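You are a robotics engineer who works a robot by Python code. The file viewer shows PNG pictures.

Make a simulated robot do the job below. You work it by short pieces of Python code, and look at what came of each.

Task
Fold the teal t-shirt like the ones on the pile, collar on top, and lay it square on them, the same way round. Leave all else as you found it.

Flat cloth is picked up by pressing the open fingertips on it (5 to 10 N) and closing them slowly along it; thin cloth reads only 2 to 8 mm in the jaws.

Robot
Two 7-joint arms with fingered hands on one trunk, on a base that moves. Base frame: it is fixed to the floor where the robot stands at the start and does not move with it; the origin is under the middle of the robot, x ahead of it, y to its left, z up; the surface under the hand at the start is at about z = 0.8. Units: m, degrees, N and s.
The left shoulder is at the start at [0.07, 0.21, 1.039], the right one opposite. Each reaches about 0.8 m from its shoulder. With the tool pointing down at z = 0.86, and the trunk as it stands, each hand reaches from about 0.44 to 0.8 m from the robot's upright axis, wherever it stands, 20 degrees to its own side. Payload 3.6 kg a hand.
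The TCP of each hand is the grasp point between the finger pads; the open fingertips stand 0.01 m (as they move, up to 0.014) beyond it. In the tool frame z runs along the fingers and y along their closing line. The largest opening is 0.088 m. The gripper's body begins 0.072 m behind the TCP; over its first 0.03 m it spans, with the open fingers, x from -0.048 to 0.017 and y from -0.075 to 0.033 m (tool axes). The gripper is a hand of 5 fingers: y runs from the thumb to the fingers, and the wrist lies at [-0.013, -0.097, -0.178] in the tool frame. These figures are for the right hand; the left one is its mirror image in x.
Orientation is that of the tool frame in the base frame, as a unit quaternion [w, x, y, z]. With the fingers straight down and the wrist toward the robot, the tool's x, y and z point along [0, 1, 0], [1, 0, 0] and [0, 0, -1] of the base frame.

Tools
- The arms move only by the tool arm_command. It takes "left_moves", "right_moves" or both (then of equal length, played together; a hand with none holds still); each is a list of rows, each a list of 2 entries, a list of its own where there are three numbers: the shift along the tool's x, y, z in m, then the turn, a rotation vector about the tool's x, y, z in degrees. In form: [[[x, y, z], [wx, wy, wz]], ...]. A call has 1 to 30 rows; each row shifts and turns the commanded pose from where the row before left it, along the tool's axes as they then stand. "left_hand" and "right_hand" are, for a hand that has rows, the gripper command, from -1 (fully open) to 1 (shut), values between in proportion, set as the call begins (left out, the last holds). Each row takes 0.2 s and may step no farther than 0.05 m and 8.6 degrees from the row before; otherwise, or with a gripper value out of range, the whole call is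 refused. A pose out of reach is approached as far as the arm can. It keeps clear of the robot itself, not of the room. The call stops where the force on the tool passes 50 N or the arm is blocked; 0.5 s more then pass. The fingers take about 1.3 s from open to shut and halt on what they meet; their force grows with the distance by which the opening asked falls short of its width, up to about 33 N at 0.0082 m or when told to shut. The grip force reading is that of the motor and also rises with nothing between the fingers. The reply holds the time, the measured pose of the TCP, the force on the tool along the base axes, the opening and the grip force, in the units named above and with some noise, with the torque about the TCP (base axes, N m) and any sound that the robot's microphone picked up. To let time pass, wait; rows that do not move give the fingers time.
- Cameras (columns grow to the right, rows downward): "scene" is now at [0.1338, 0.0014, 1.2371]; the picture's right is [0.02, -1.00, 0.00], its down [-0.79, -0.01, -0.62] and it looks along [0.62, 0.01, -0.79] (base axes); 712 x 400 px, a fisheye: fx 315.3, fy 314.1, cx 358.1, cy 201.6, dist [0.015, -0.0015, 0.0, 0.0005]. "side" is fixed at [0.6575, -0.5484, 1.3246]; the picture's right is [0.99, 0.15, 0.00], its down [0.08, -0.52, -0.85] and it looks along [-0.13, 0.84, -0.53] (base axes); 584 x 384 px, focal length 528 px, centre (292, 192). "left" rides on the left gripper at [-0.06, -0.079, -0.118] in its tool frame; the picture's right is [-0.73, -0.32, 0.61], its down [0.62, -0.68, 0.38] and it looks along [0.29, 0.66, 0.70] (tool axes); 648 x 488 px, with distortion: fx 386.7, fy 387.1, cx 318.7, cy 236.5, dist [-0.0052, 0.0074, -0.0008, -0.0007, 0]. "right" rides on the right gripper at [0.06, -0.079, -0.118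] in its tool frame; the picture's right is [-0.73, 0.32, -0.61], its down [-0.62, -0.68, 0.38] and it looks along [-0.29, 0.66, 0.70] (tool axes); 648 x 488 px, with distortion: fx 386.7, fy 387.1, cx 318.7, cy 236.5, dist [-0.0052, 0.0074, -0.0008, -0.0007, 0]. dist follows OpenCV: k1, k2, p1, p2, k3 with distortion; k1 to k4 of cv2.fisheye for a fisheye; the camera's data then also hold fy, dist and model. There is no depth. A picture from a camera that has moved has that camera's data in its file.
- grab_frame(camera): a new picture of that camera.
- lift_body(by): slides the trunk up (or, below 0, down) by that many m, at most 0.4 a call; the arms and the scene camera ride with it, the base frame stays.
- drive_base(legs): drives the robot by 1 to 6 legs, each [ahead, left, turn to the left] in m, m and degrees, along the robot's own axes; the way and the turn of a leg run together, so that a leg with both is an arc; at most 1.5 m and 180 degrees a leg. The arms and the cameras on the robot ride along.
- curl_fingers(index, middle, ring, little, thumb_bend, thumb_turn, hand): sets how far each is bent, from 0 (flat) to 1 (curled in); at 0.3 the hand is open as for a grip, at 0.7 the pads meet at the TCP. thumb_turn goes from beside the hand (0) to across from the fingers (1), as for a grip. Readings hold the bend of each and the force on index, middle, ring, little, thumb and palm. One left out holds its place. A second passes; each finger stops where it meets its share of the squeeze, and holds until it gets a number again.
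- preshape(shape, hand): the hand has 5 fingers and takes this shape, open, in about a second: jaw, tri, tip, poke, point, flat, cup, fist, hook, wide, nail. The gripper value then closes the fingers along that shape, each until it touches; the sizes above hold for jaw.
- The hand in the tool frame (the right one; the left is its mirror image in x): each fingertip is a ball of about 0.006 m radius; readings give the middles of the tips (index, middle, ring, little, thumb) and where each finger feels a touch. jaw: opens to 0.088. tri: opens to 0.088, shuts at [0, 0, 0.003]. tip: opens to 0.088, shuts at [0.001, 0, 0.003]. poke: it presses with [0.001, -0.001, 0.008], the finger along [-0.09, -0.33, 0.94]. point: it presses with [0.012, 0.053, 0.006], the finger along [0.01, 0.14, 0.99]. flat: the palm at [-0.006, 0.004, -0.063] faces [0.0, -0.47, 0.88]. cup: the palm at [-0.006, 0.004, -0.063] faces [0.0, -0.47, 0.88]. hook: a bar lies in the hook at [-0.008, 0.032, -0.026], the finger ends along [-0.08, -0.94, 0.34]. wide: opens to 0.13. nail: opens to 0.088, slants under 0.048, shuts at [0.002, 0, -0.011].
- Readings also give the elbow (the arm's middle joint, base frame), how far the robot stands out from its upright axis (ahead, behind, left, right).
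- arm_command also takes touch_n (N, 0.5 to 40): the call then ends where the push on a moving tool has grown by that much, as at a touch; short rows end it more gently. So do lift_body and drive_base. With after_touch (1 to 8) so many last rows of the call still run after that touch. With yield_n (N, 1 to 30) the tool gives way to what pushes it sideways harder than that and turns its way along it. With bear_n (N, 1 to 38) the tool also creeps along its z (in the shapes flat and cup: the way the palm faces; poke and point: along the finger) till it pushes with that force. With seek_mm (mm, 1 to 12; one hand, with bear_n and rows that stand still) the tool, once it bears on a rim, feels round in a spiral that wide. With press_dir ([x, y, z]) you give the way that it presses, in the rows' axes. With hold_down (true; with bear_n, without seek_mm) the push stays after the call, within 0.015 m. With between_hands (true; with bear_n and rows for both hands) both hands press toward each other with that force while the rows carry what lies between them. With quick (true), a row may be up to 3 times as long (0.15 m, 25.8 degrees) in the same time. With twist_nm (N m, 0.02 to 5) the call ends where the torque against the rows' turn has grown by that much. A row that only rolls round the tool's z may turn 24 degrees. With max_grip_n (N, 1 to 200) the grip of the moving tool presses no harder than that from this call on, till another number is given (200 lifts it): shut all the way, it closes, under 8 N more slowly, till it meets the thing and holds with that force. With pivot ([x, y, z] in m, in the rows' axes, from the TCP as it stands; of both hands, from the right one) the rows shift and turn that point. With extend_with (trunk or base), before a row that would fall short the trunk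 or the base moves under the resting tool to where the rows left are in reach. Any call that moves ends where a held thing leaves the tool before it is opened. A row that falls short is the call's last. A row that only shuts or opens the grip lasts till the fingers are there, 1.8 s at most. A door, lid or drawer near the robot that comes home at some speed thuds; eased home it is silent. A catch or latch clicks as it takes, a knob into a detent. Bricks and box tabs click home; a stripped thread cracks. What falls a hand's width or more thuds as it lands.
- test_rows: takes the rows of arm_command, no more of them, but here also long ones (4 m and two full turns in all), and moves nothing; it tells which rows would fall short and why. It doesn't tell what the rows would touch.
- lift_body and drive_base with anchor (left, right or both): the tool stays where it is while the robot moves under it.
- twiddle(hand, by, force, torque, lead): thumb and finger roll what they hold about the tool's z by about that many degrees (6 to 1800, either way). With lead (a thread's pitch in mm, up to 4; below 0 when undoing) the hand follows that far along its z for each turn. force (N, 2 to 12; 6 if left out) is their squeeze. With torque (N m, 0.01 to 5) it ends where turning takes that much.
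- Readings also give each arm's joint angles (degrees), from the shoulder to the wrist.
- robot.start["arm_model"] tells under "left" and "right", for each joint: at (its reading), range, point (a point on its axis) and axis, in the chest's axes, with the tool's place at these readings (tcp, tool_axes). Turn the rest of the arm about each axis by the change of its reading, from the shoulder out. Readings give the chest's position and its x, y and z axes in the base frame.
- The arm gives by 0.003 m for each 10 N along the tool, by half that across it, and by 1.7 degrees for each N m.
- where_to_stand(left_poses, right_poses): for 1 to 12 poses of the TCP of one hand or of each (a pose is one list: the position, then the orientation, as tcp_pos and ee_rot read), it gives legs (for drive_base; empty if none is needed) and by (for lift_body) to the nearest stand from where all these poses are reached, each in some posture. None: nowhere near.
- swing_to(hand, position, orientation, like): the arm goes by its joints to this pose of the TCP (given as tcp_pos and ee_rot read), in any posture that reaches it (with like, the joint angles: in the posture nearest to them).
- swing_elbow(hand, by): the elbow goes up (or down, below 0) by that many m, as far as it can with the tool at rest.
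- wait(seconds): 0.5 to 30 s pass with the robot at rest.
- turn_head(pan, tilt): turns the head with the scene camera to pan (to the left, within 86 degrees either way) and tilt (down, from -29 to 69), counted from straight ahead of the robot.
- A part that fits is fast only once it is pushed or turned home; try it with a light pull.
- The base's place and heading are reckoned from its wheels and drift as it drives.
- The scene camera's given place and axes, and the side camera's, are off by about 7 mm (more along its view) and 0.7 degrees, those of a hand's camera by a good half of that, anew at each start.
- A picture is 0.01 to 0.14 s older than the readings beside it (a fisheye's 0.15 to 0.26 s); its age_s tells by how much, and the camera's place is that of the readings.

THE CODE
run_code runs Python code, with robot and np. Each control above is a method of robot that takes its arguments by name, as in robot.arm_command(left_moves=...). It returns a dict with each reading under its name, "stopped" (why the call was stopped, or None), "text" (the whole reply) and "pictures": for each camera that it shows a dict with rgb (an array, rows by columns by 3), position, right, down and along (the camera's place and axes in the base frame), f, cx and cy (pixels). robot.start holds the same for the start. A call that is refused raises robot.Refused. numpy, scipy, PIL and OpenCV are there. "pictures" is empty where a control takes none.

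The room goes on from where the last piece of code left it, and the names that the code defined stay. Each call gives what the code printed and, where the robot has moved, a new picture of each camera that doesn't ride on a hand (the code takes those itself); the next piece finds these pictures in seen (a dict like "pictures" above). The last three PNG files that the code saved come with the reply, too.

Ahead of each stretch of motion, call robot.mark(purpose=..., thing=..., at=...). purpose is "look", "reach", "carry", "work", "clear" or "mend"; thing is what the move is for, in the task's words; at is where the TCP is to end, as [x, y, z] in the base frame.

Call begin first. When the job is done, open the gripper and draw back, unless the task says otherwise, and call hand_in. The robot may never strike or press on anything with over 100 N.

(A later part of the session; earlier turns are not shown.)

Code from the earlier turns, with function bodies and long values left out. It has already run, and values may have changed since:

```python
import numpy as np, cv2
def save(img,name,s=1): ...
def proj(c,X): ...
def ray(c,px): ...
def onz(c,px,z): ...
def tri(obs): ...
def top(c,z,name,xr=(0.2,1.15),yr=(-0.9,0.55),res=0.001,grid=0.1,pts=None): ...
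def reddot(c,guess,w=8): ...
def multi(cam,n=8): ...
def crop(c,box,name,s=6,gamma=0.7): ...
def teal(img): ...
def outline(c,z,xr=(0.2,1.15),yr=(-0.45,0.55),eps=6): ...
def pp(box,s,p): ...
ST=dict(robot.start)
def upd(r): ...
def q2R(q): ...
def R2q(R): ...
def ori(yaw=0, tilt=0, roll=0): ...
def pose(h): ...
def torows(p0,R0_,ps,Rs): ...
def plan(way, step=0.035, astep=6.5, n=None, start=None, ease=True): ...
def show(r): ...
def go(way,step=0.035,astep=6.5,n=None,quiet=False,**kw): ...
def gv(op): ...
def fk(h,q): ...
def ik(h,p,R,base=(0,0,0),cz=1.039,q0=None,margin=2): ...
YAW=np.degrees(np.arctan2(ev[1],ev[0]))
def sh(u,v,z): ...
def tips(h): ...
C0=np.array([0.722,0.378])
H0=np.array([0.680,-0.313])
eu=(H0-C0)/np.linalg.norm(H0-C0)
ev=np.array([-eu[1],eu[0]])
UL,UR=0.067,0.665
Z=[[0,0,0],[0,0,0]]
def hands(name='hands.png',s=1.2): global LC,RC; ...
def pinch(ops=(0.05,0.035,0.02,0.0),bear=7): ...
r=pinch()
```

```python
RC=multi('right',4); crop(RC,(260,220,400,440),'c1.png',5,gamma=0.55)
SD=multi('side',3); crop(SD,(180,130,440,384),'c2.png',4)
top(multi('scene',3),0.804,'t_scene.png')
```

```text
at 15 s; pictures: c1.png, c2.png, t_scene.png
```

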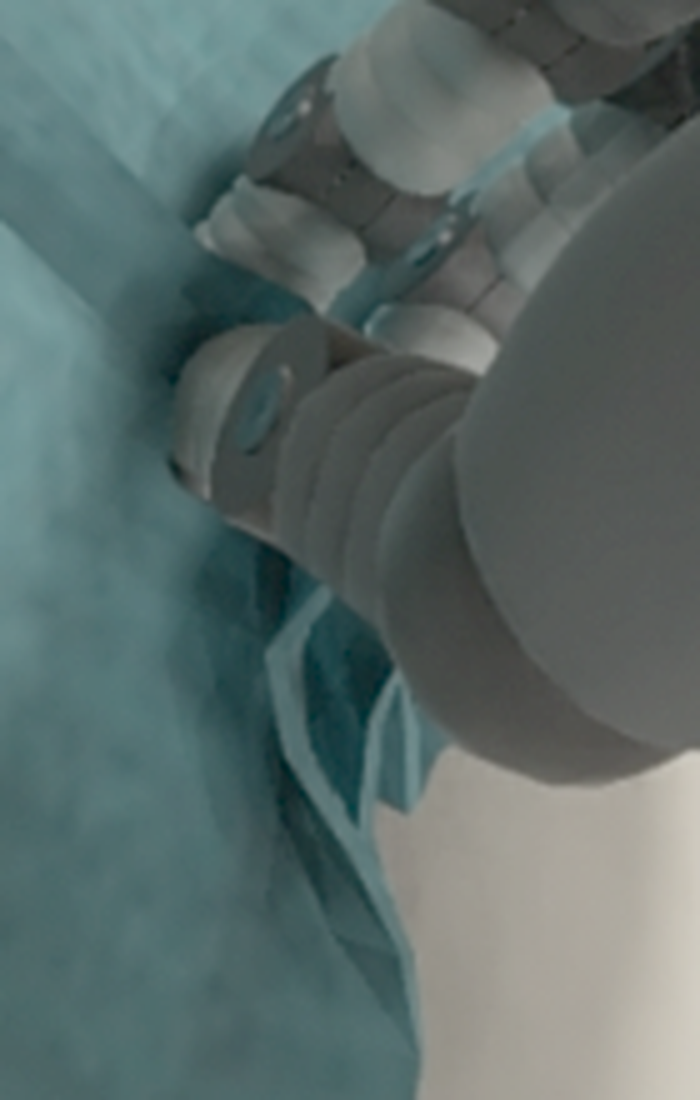

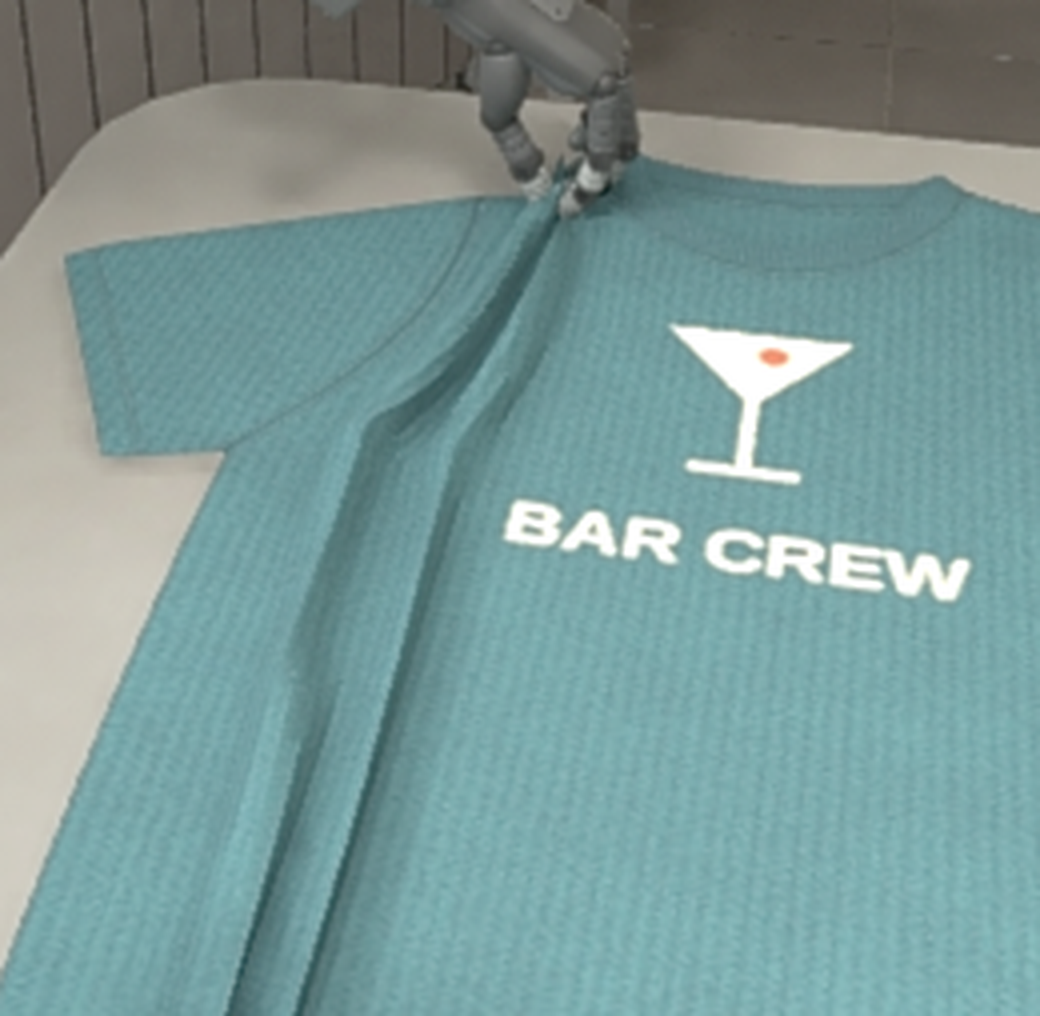

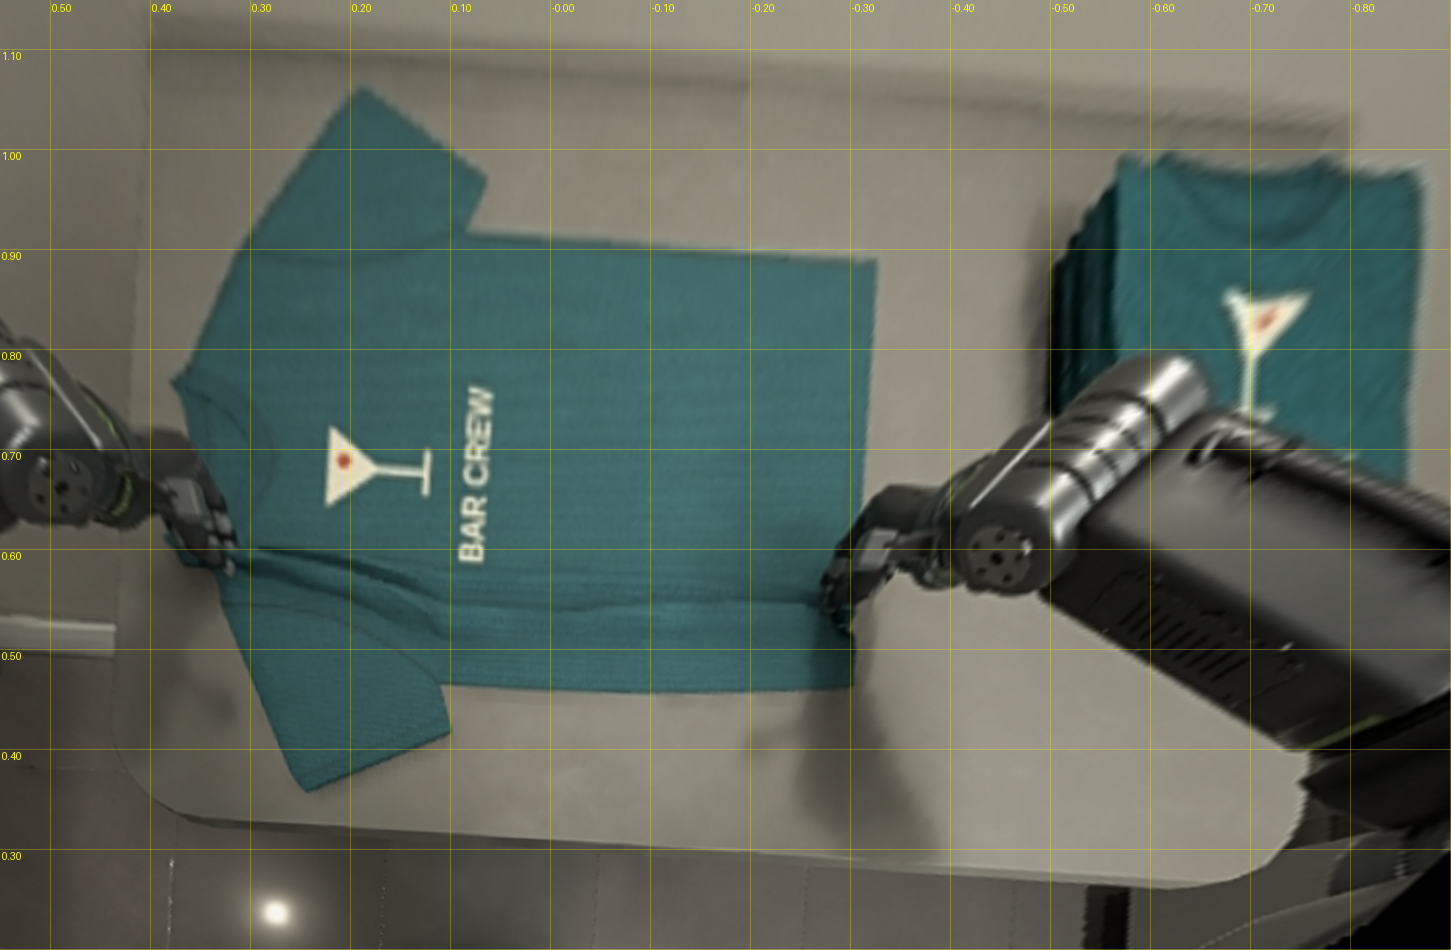

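```python
def both(v,z,t,uL=None,uR=None):
    return (sh(UL if uL is None else uL,v,z),ori(YAW,t)),(sh(UR if uR is None else uR,v,z),ori(YAW,t))
def line(pts):
    a=[both(*p) for p in pts]; return {'left':[x[0] for x in a],'right':[x[1] for x in a]}
robot.mark(purpose='work',thing='teal t-shirt',at=[float(x) for x in sh(UL,0.06,1.085)])
r=go(line([(-0.135,0.85,0),(-0.075,0.94,10)]),step=0.022); hands()
```

```text
stopped: None t 17.1
left [0.6426, 0.3139, 0.9365] F [0.3, -0.3, -0.9] open 0.001 grip 32.8 ff [0.1, 0.0, 0.0, 0.0, 0.0, 0.0] J [105.9, 59.9, -100.8, 97.1, 66.2, -55.8, 46.3]
right [0.6059, -0.2827, 0.935] F [-0.1, 0.3, 0.4] open 0.0002 grip 32.8 ff [0.0, 0.0, 0.0, 0.1, 0.0, 0.1] J [111.2, 58.9, -108.3, 96.6, 68.0, -52.9, 47.1]
base [0.0022, 0.0547, -3.7] chest [0.0048, 0.055, 1.0389]
at 18 s; pictures: scene, side, hands.png
```

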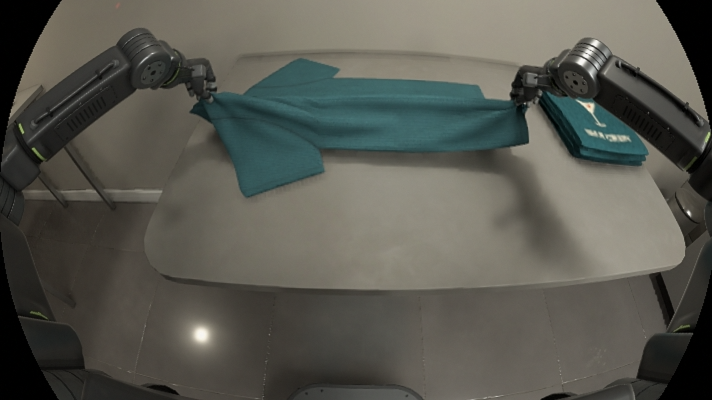

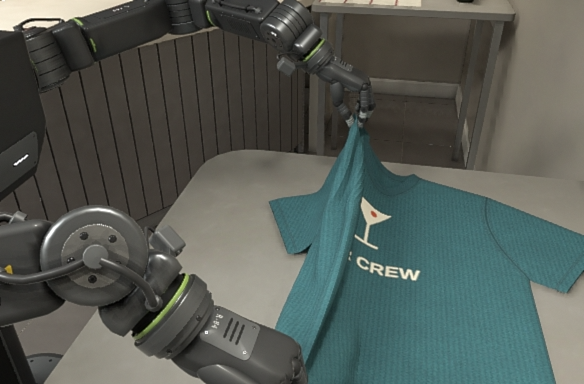

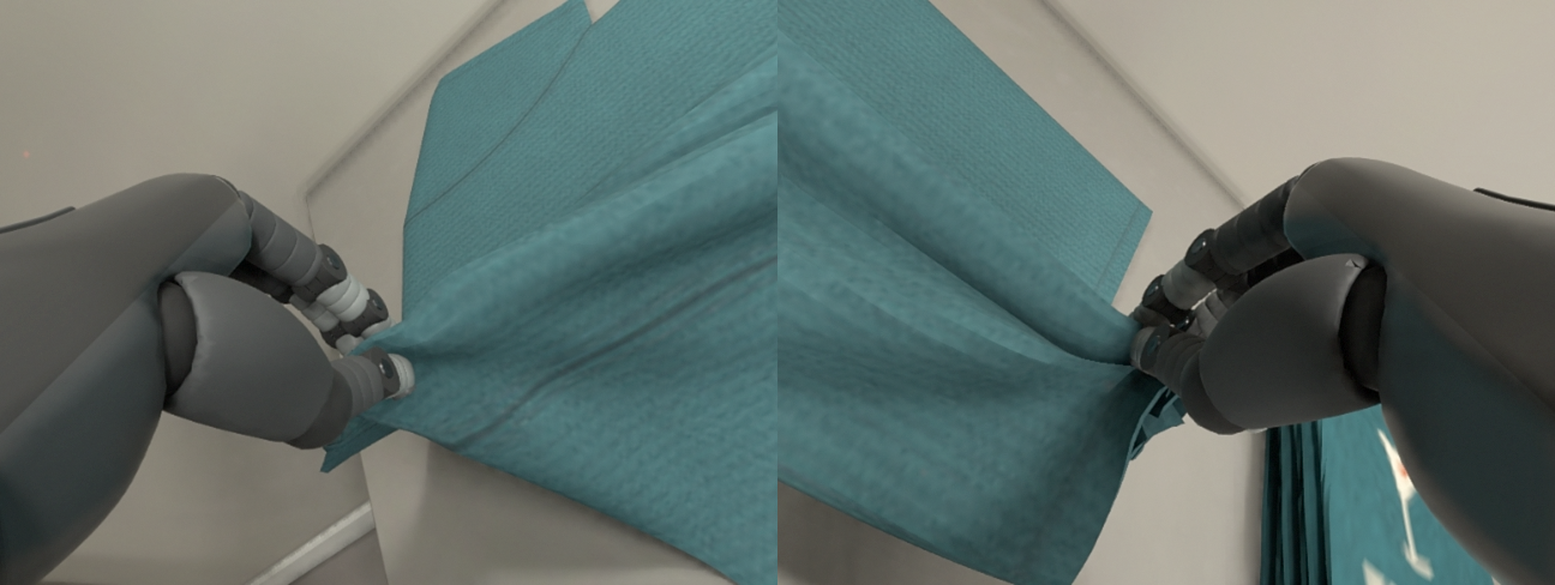

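```python
r=go(line([(0.06,1.085,28)]),step=0.024); hands()
SD=multi('side',2); save(SD['rgb'],'c2.png',2); SC=multi('scene',2); save(SC['rgb'],'c1.png',2)
```

```text
stopped: None t 24.2
left [0.7798, 0.3092, 1.0838] F [0.5, -0.6, -0.9] open 0.001 grip 32.8 ff [0.1, 0.0, 0.1, 0.0, 0.1, 0.1] J [108.9, 39.3, -93.6, 58.6, 71.7, -44.1, 27.9]
right [0.7427, -0.2904, 1.0854] F [0.0, 1.2, -0.5] open 0.0002 grip 33.0 ff [0.0, 0.1, 0.0, 0.0, 0.0, 0.1] J [111.9, 38.6, -99.6, 58.1, 75.8, -41.6, 28.9]
base [0.0022, 0.0547, -3.7] chest [0.0061, 0.0555, 1.0387]
at 28 s; pictures: scene, side, hands.png, c2.png, c1.png
```

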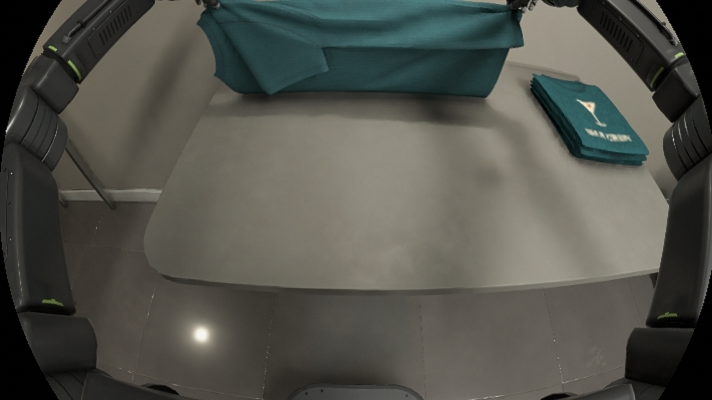

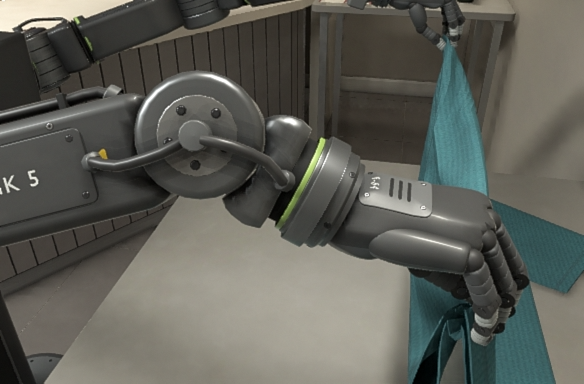

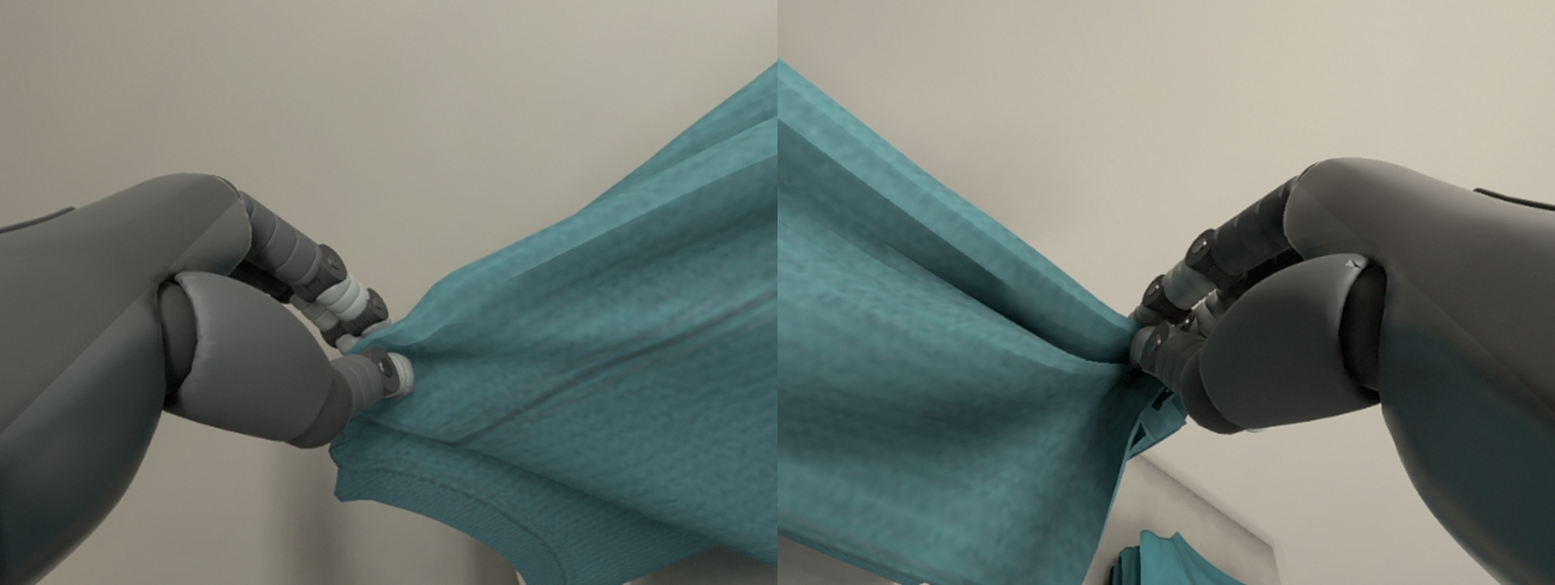

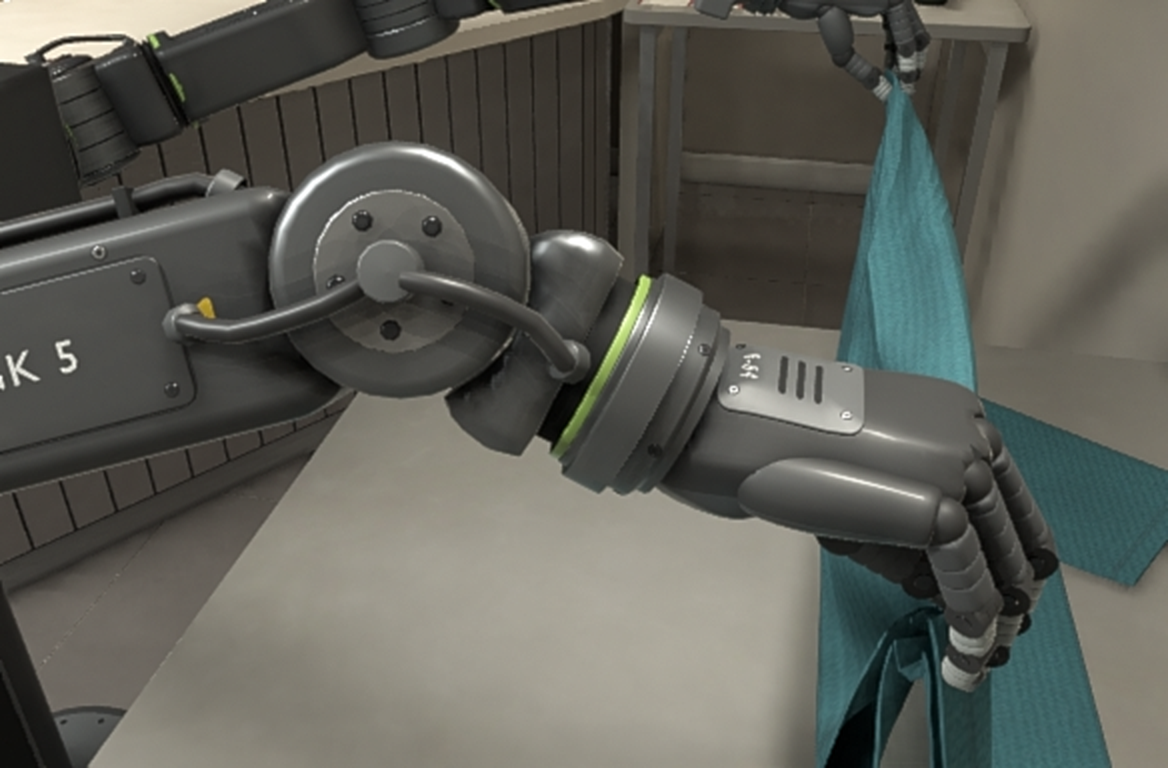

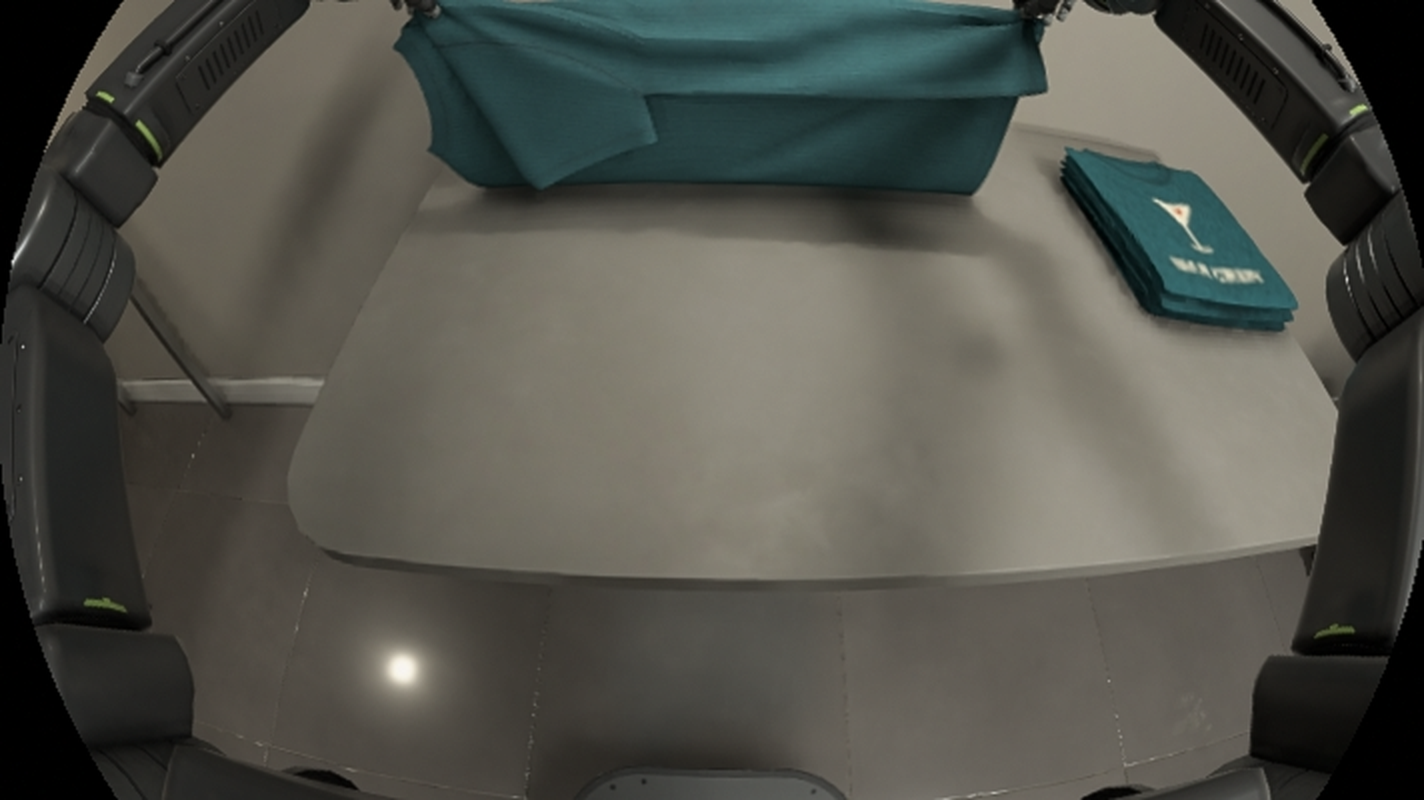

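```python
def onv(c,px,v):
    d=ray(c,px); n=np.r_[ev,0]; t=(v-(c['position'][:2]-C0)@ev)/(d@n); X=c['position']+t*d
    return np.array([(X[:2]-C0)@eu,v,X[2]])
for nm,px in [('sleeve tip',(541/2,189/2)),('sleeve low',(656/2,141/2)),('armpit',(645/2,96/2)),('mid edge',(850/2,96/2)),('hem corner',(1046/2,92/2)),('body low',(750/2,183/2))]:
    print(nm,[onv(SC,px,v) for v in(0.0,0.03,0.06)])
print(proj(SD,[sh(0.25,v,0.87) for v in(-0.03,0,0.03,0.06)])*2)
print(proj(SD,[sh(0.688,v,0.98) for v in(-0.03,0,0.03,0.06)])*2)
```

```text
sleeve tip [array([0.172, 0.   , 0.884]), array([0.162, 0.03 , 0.865]), array([0.151, 0.06 , 0.847])]
sleeve low [array([0.298, 0.   , 0.937]), array([0.295, 0.03 , 0.921]), array([0.291, 0.06 , 0.905])]
armpit [array([0.291, 0.   , 0.987]), array([0.287, 0.03 , 0.973]), array([0.283, 0.06 , 0.96 ])]
mid edge [array([0.484, 0.   , 0.991]), array([0.49 , 0.03 , 0.978]), array([0.496, 0.06 , 0.965])]
hem corner [array([0.682, 0.   , 1.021]), array([0.699, 0.03 , 1.01 ]), array([0.716, 0.06 , 0.998])]
body low [array([0.392, 0.   , 0.887]), array([0.394, 0.03 , 0.868]), array([0.395, 0.06 , 0.85 ])]
[[741.796 427.433]
 [781.429 432.087]
 [821.592 436.804]
 [862.296 441.584]]
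[[663.461 838.077]
 [745.948 853.652]
 [830.782 869.671]
 [918.064 886.152]]
at 28 s; pictures: none, as the robot has not moved
```

```python
w=line([(0.0,1.02,26),(-0.10,0.915,20),(-0.19,0.855,18),(-0.245,0.825,15)])
print(robot.test_rows(**plan(w,0.03))['text'])
robot.mark(purpose='work',thing='teal t-shirt',at=[float(x) for x in sh(UL,-0.245,0.825)])
r=go(line([(0.0,1.02,26),(-0.10,0.915,20),(-0.16,0.873,18)]),step=0.022); hands()
SC=multi('scene',1); save(SC['rgb'],'c1.png',2)
```

```text
every row is in reach
left fingertips at the last pose, as now bent (base frame): [[0.482, 0.317, 0.823], [0.48, 0.328, 0.824], [0.476, 0.346, 0.824], [0.475, 0.359, 0.835], [0.468, 0.32, 0.823]]
right fingertips at the last pose, as now bent (base frame): [[0.45, -0.265, 0.824], [0.442, -0.279, 0.823], [0.436, -0.293, 0.825], [0.435, -0.306, 0.835], [0.44, -0.267, 0.828]]
stopped: None t 32.7
left [0.5583, 0.3185, 0.8727] F [0.3, 0.2, -0.2] open 0.001 grip 32.8 ff [0.1, 0.0, 0.1, 0.1, 0.1, 0.0] J [96.0, 76.2, -102.0, 123.3, 38.2, -52.2, 67.4]
right [0.5212, -0.274, 0.8737] F [0.6, -0.1, 0.7] open 0.0002 grip 33.0 ff [0.0, 0.0, 0.1, 0.1, 0.0, 0.0] J [101.9, 75.7, -108.6, 123.3, 37.7, -51.4, 69.3]
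base [0.0022, 0.0547, -3.7] chest [0.0042, 0.0536, 1.0398]
at 33 s; pictures: scene, side, hands.png, c1.png
```

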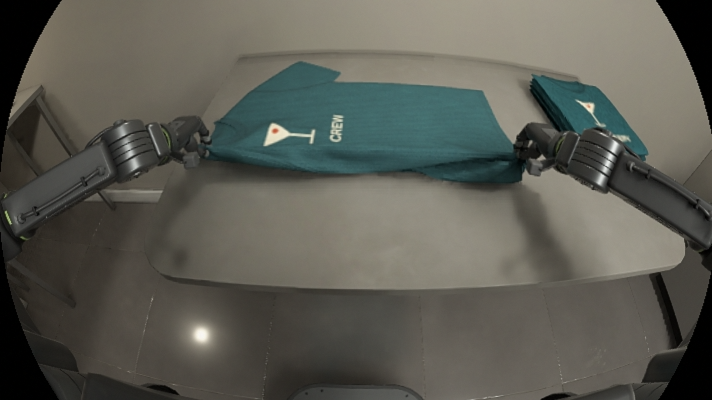

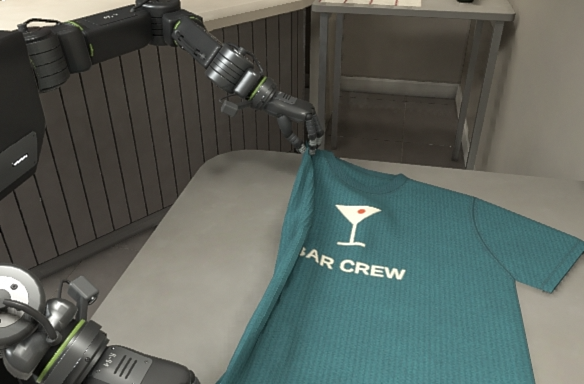

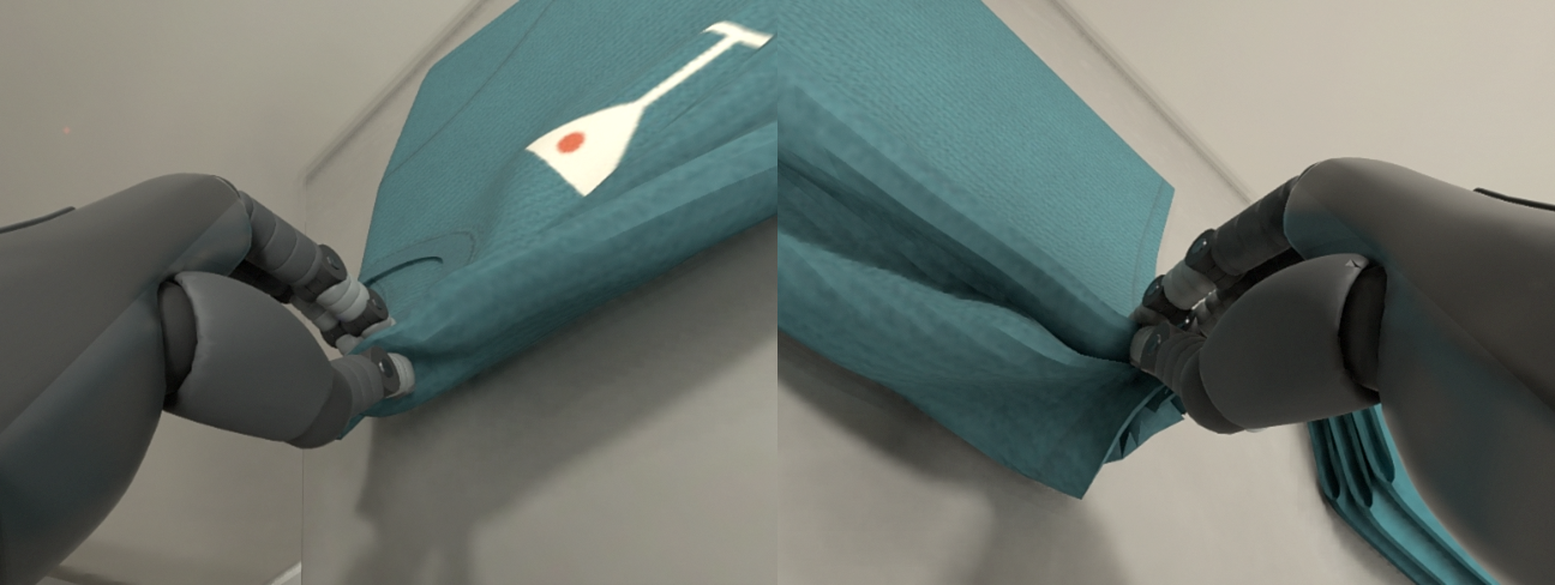

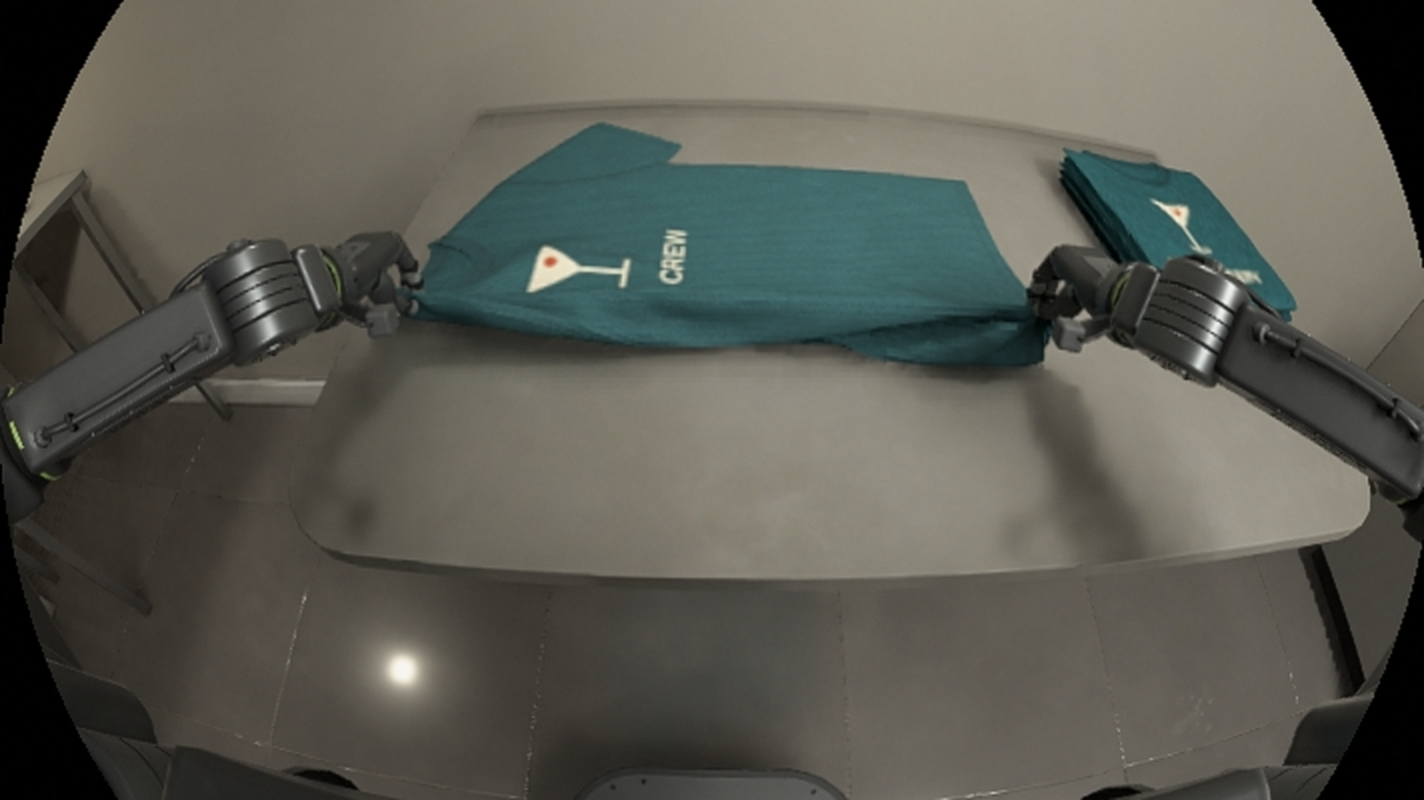

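```python
crop(RC,(140,240,400,450),'c2.png',4,gamma=0.6)
crop(SC,(400,120,570,200),'c1.png',7,gamma=0.6)
X,e=tri([(RC,np.array([254,414.])),(SC,np.array([521.,182]))]); print(X,e,(X[:2]-C0)@ev, ST['right_tcp_pos'])
print(onz(RC,(254,414.),0.803),onz(SC,(521.,182),0.803))
```

```text
[ 0.527 -0.312  0.789] [array([1.1, 2.8]), array([-0.6, -0.4])] -0.1531655068926292 [0.5212, -0.274, 0.8737]
[ 0.518 -0.303  0.803] [ 0.513 -0.302  0.803]
at 33 s; pictures: c2.png, c1.png
```

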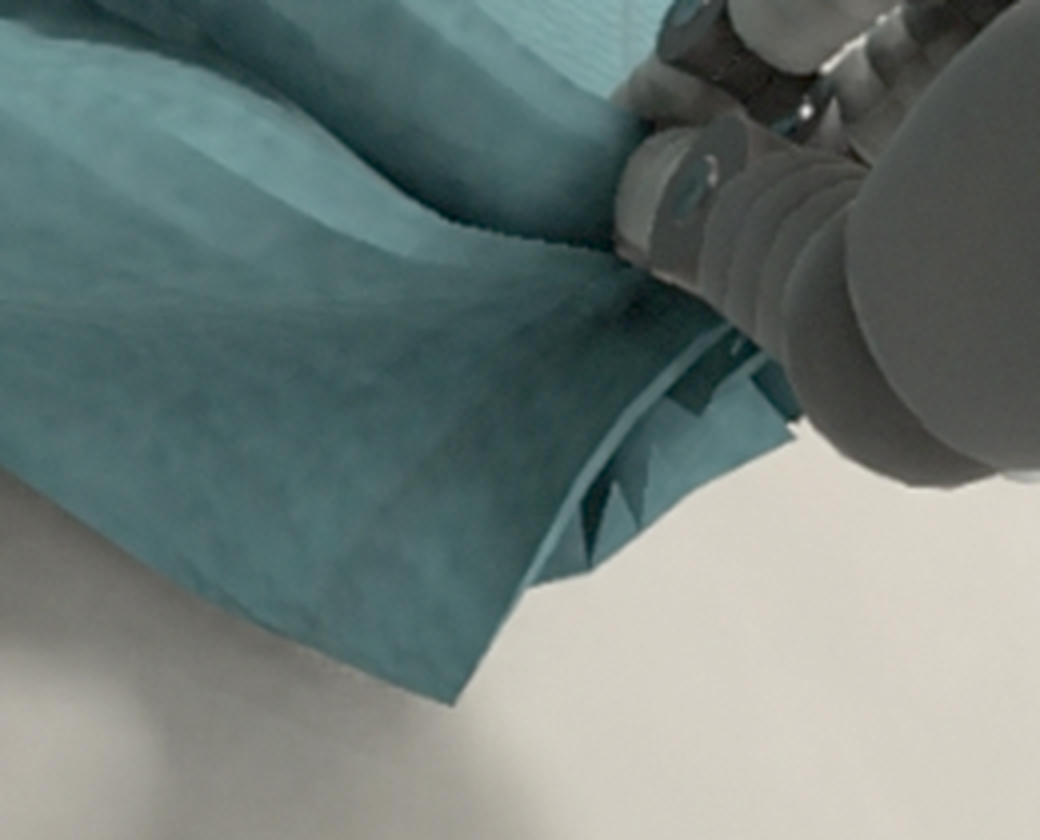

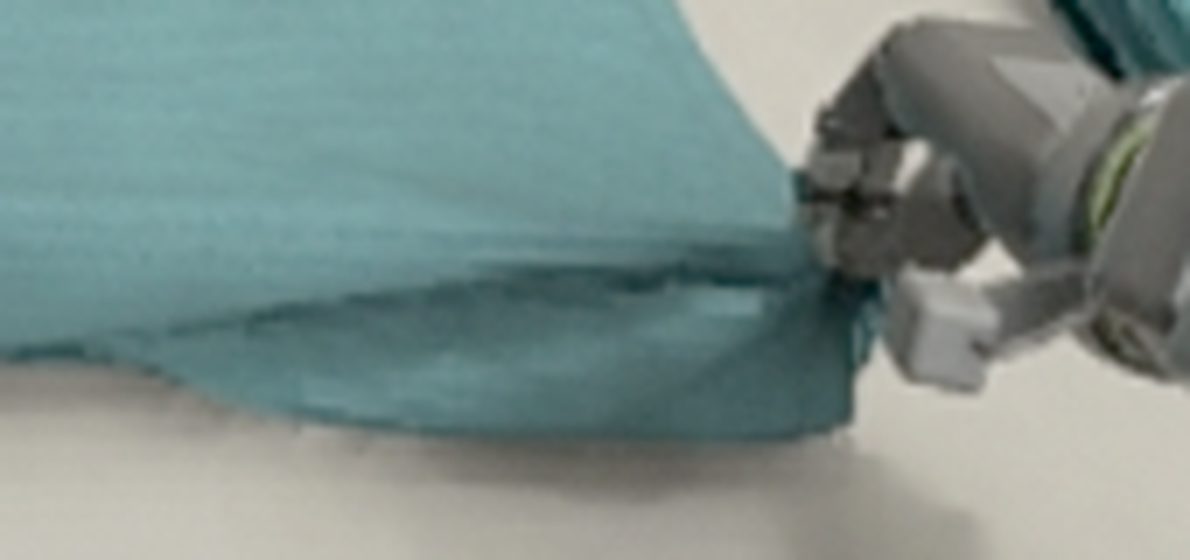

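```python
r=go(line([(-0.205,0.858,17),(-0.25,0.826,15)]),step=0.016); hands()
SC=multi('scene',1); save(SC['rgb'],'c1.png',2)
```

```text
stopped: None t 35.3
left [0.467, 0.3256, 0.826] F [0.6, -0.5, -0.3] open 0.001 grip 32.9 ff [0.0, 0.0, 0.1, 0.0, 0.0, 0.1] J [88.7, 88.9, -104.5, 138.8, 28.0, -53.1, 73.0]
right [0.4317, -0.2719, 0.8244] F [-0.9, 0.7, -0.2] open 0.0002 grip 33.3 ff [0.0, 0.0, 0.1, 0.1, 0.0, 0.0] J [94.9, 88.2, -111.0, 138.2, 27.9, -52.8, 72.5]
base [0.0022, 0.0547, -3.7] chest [0.0029, 0.0543, 1.0395]
at 35 s; pictures: scene, side, hands.png, c1.png
```

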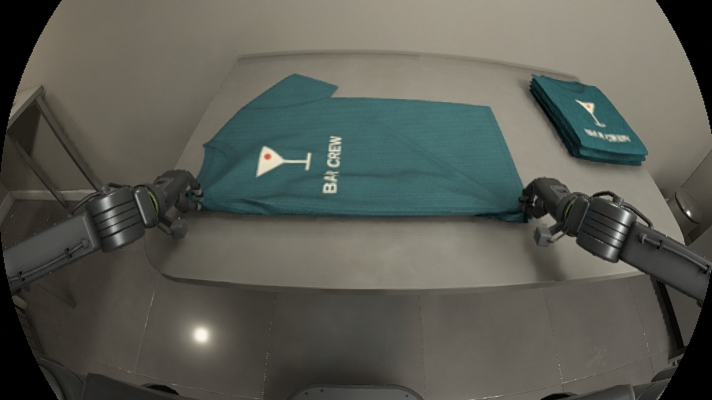

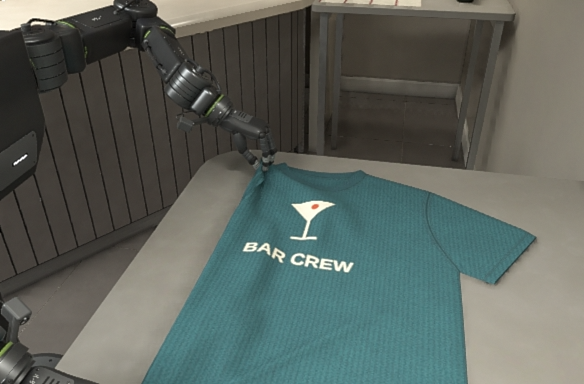

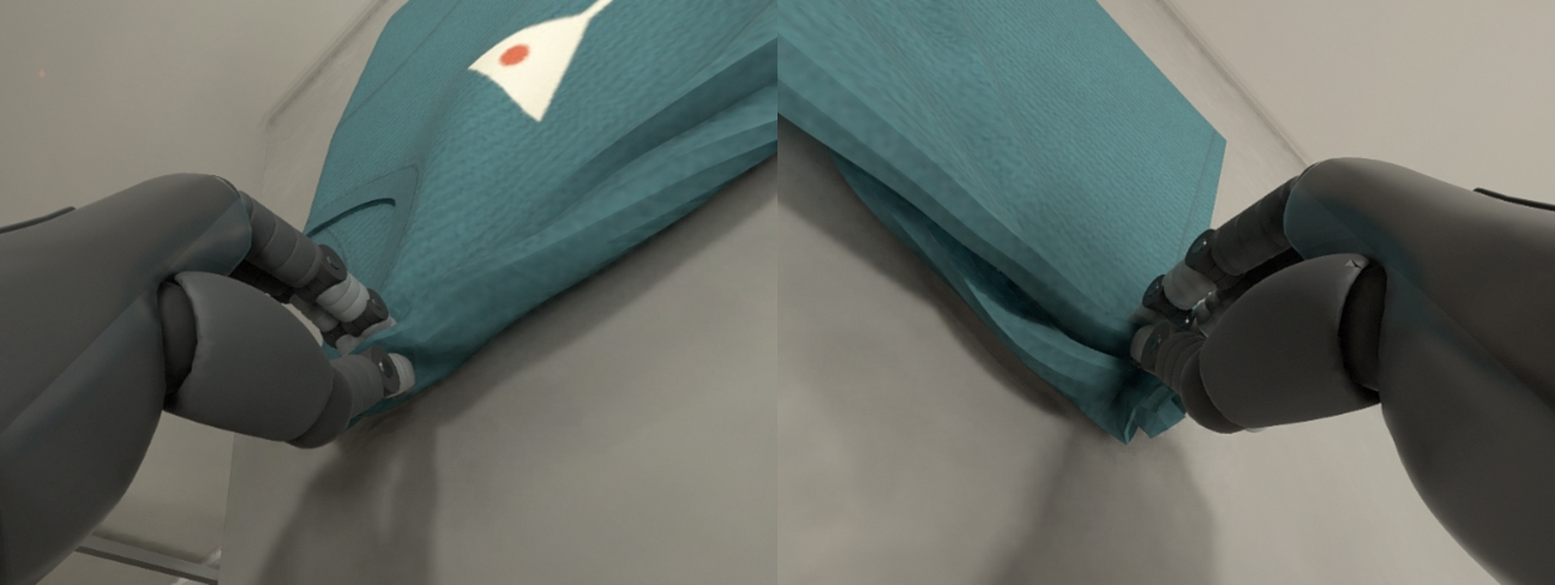

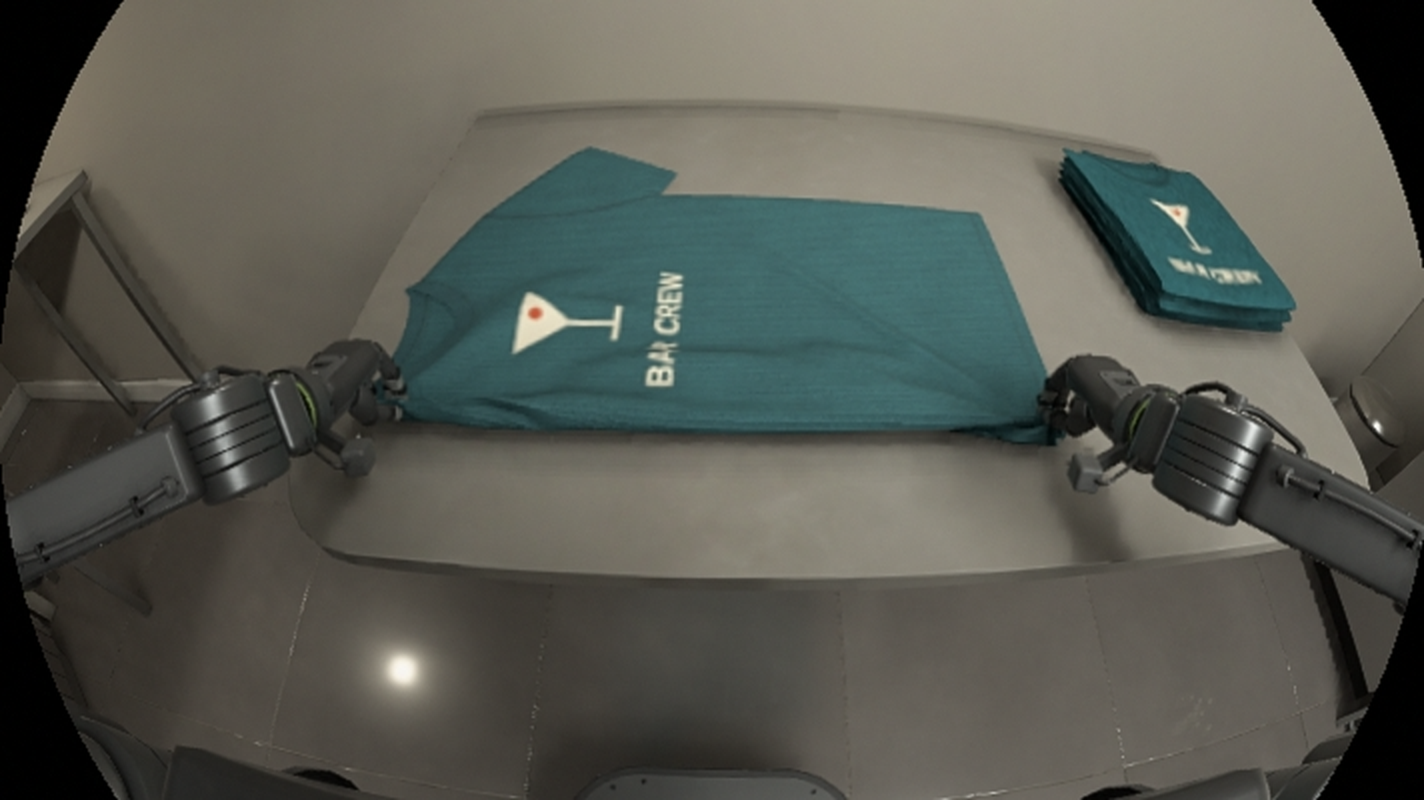

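```python
RC=multi('right',3); SC=multi('scene',3)
crop(RC,(180,220,400,400),'c2.png',5,gamma=0.5)
crop(SC,(440,170,570,240),'c1.png',8,gamma=0.5)
top(SC,0.806,'t_scene.png')
print(onz(RC,((1128-778)/1.2,443/1.2),0.803),onz(RC,((1128-778)/1.2,443/1.2),0.815))
```

```text
[ 0.419 -0.282  0.803] [ 0.409 -0.274  0.815]
at 35 s; pictures: c2.png, c1.png, t_scene.png
```

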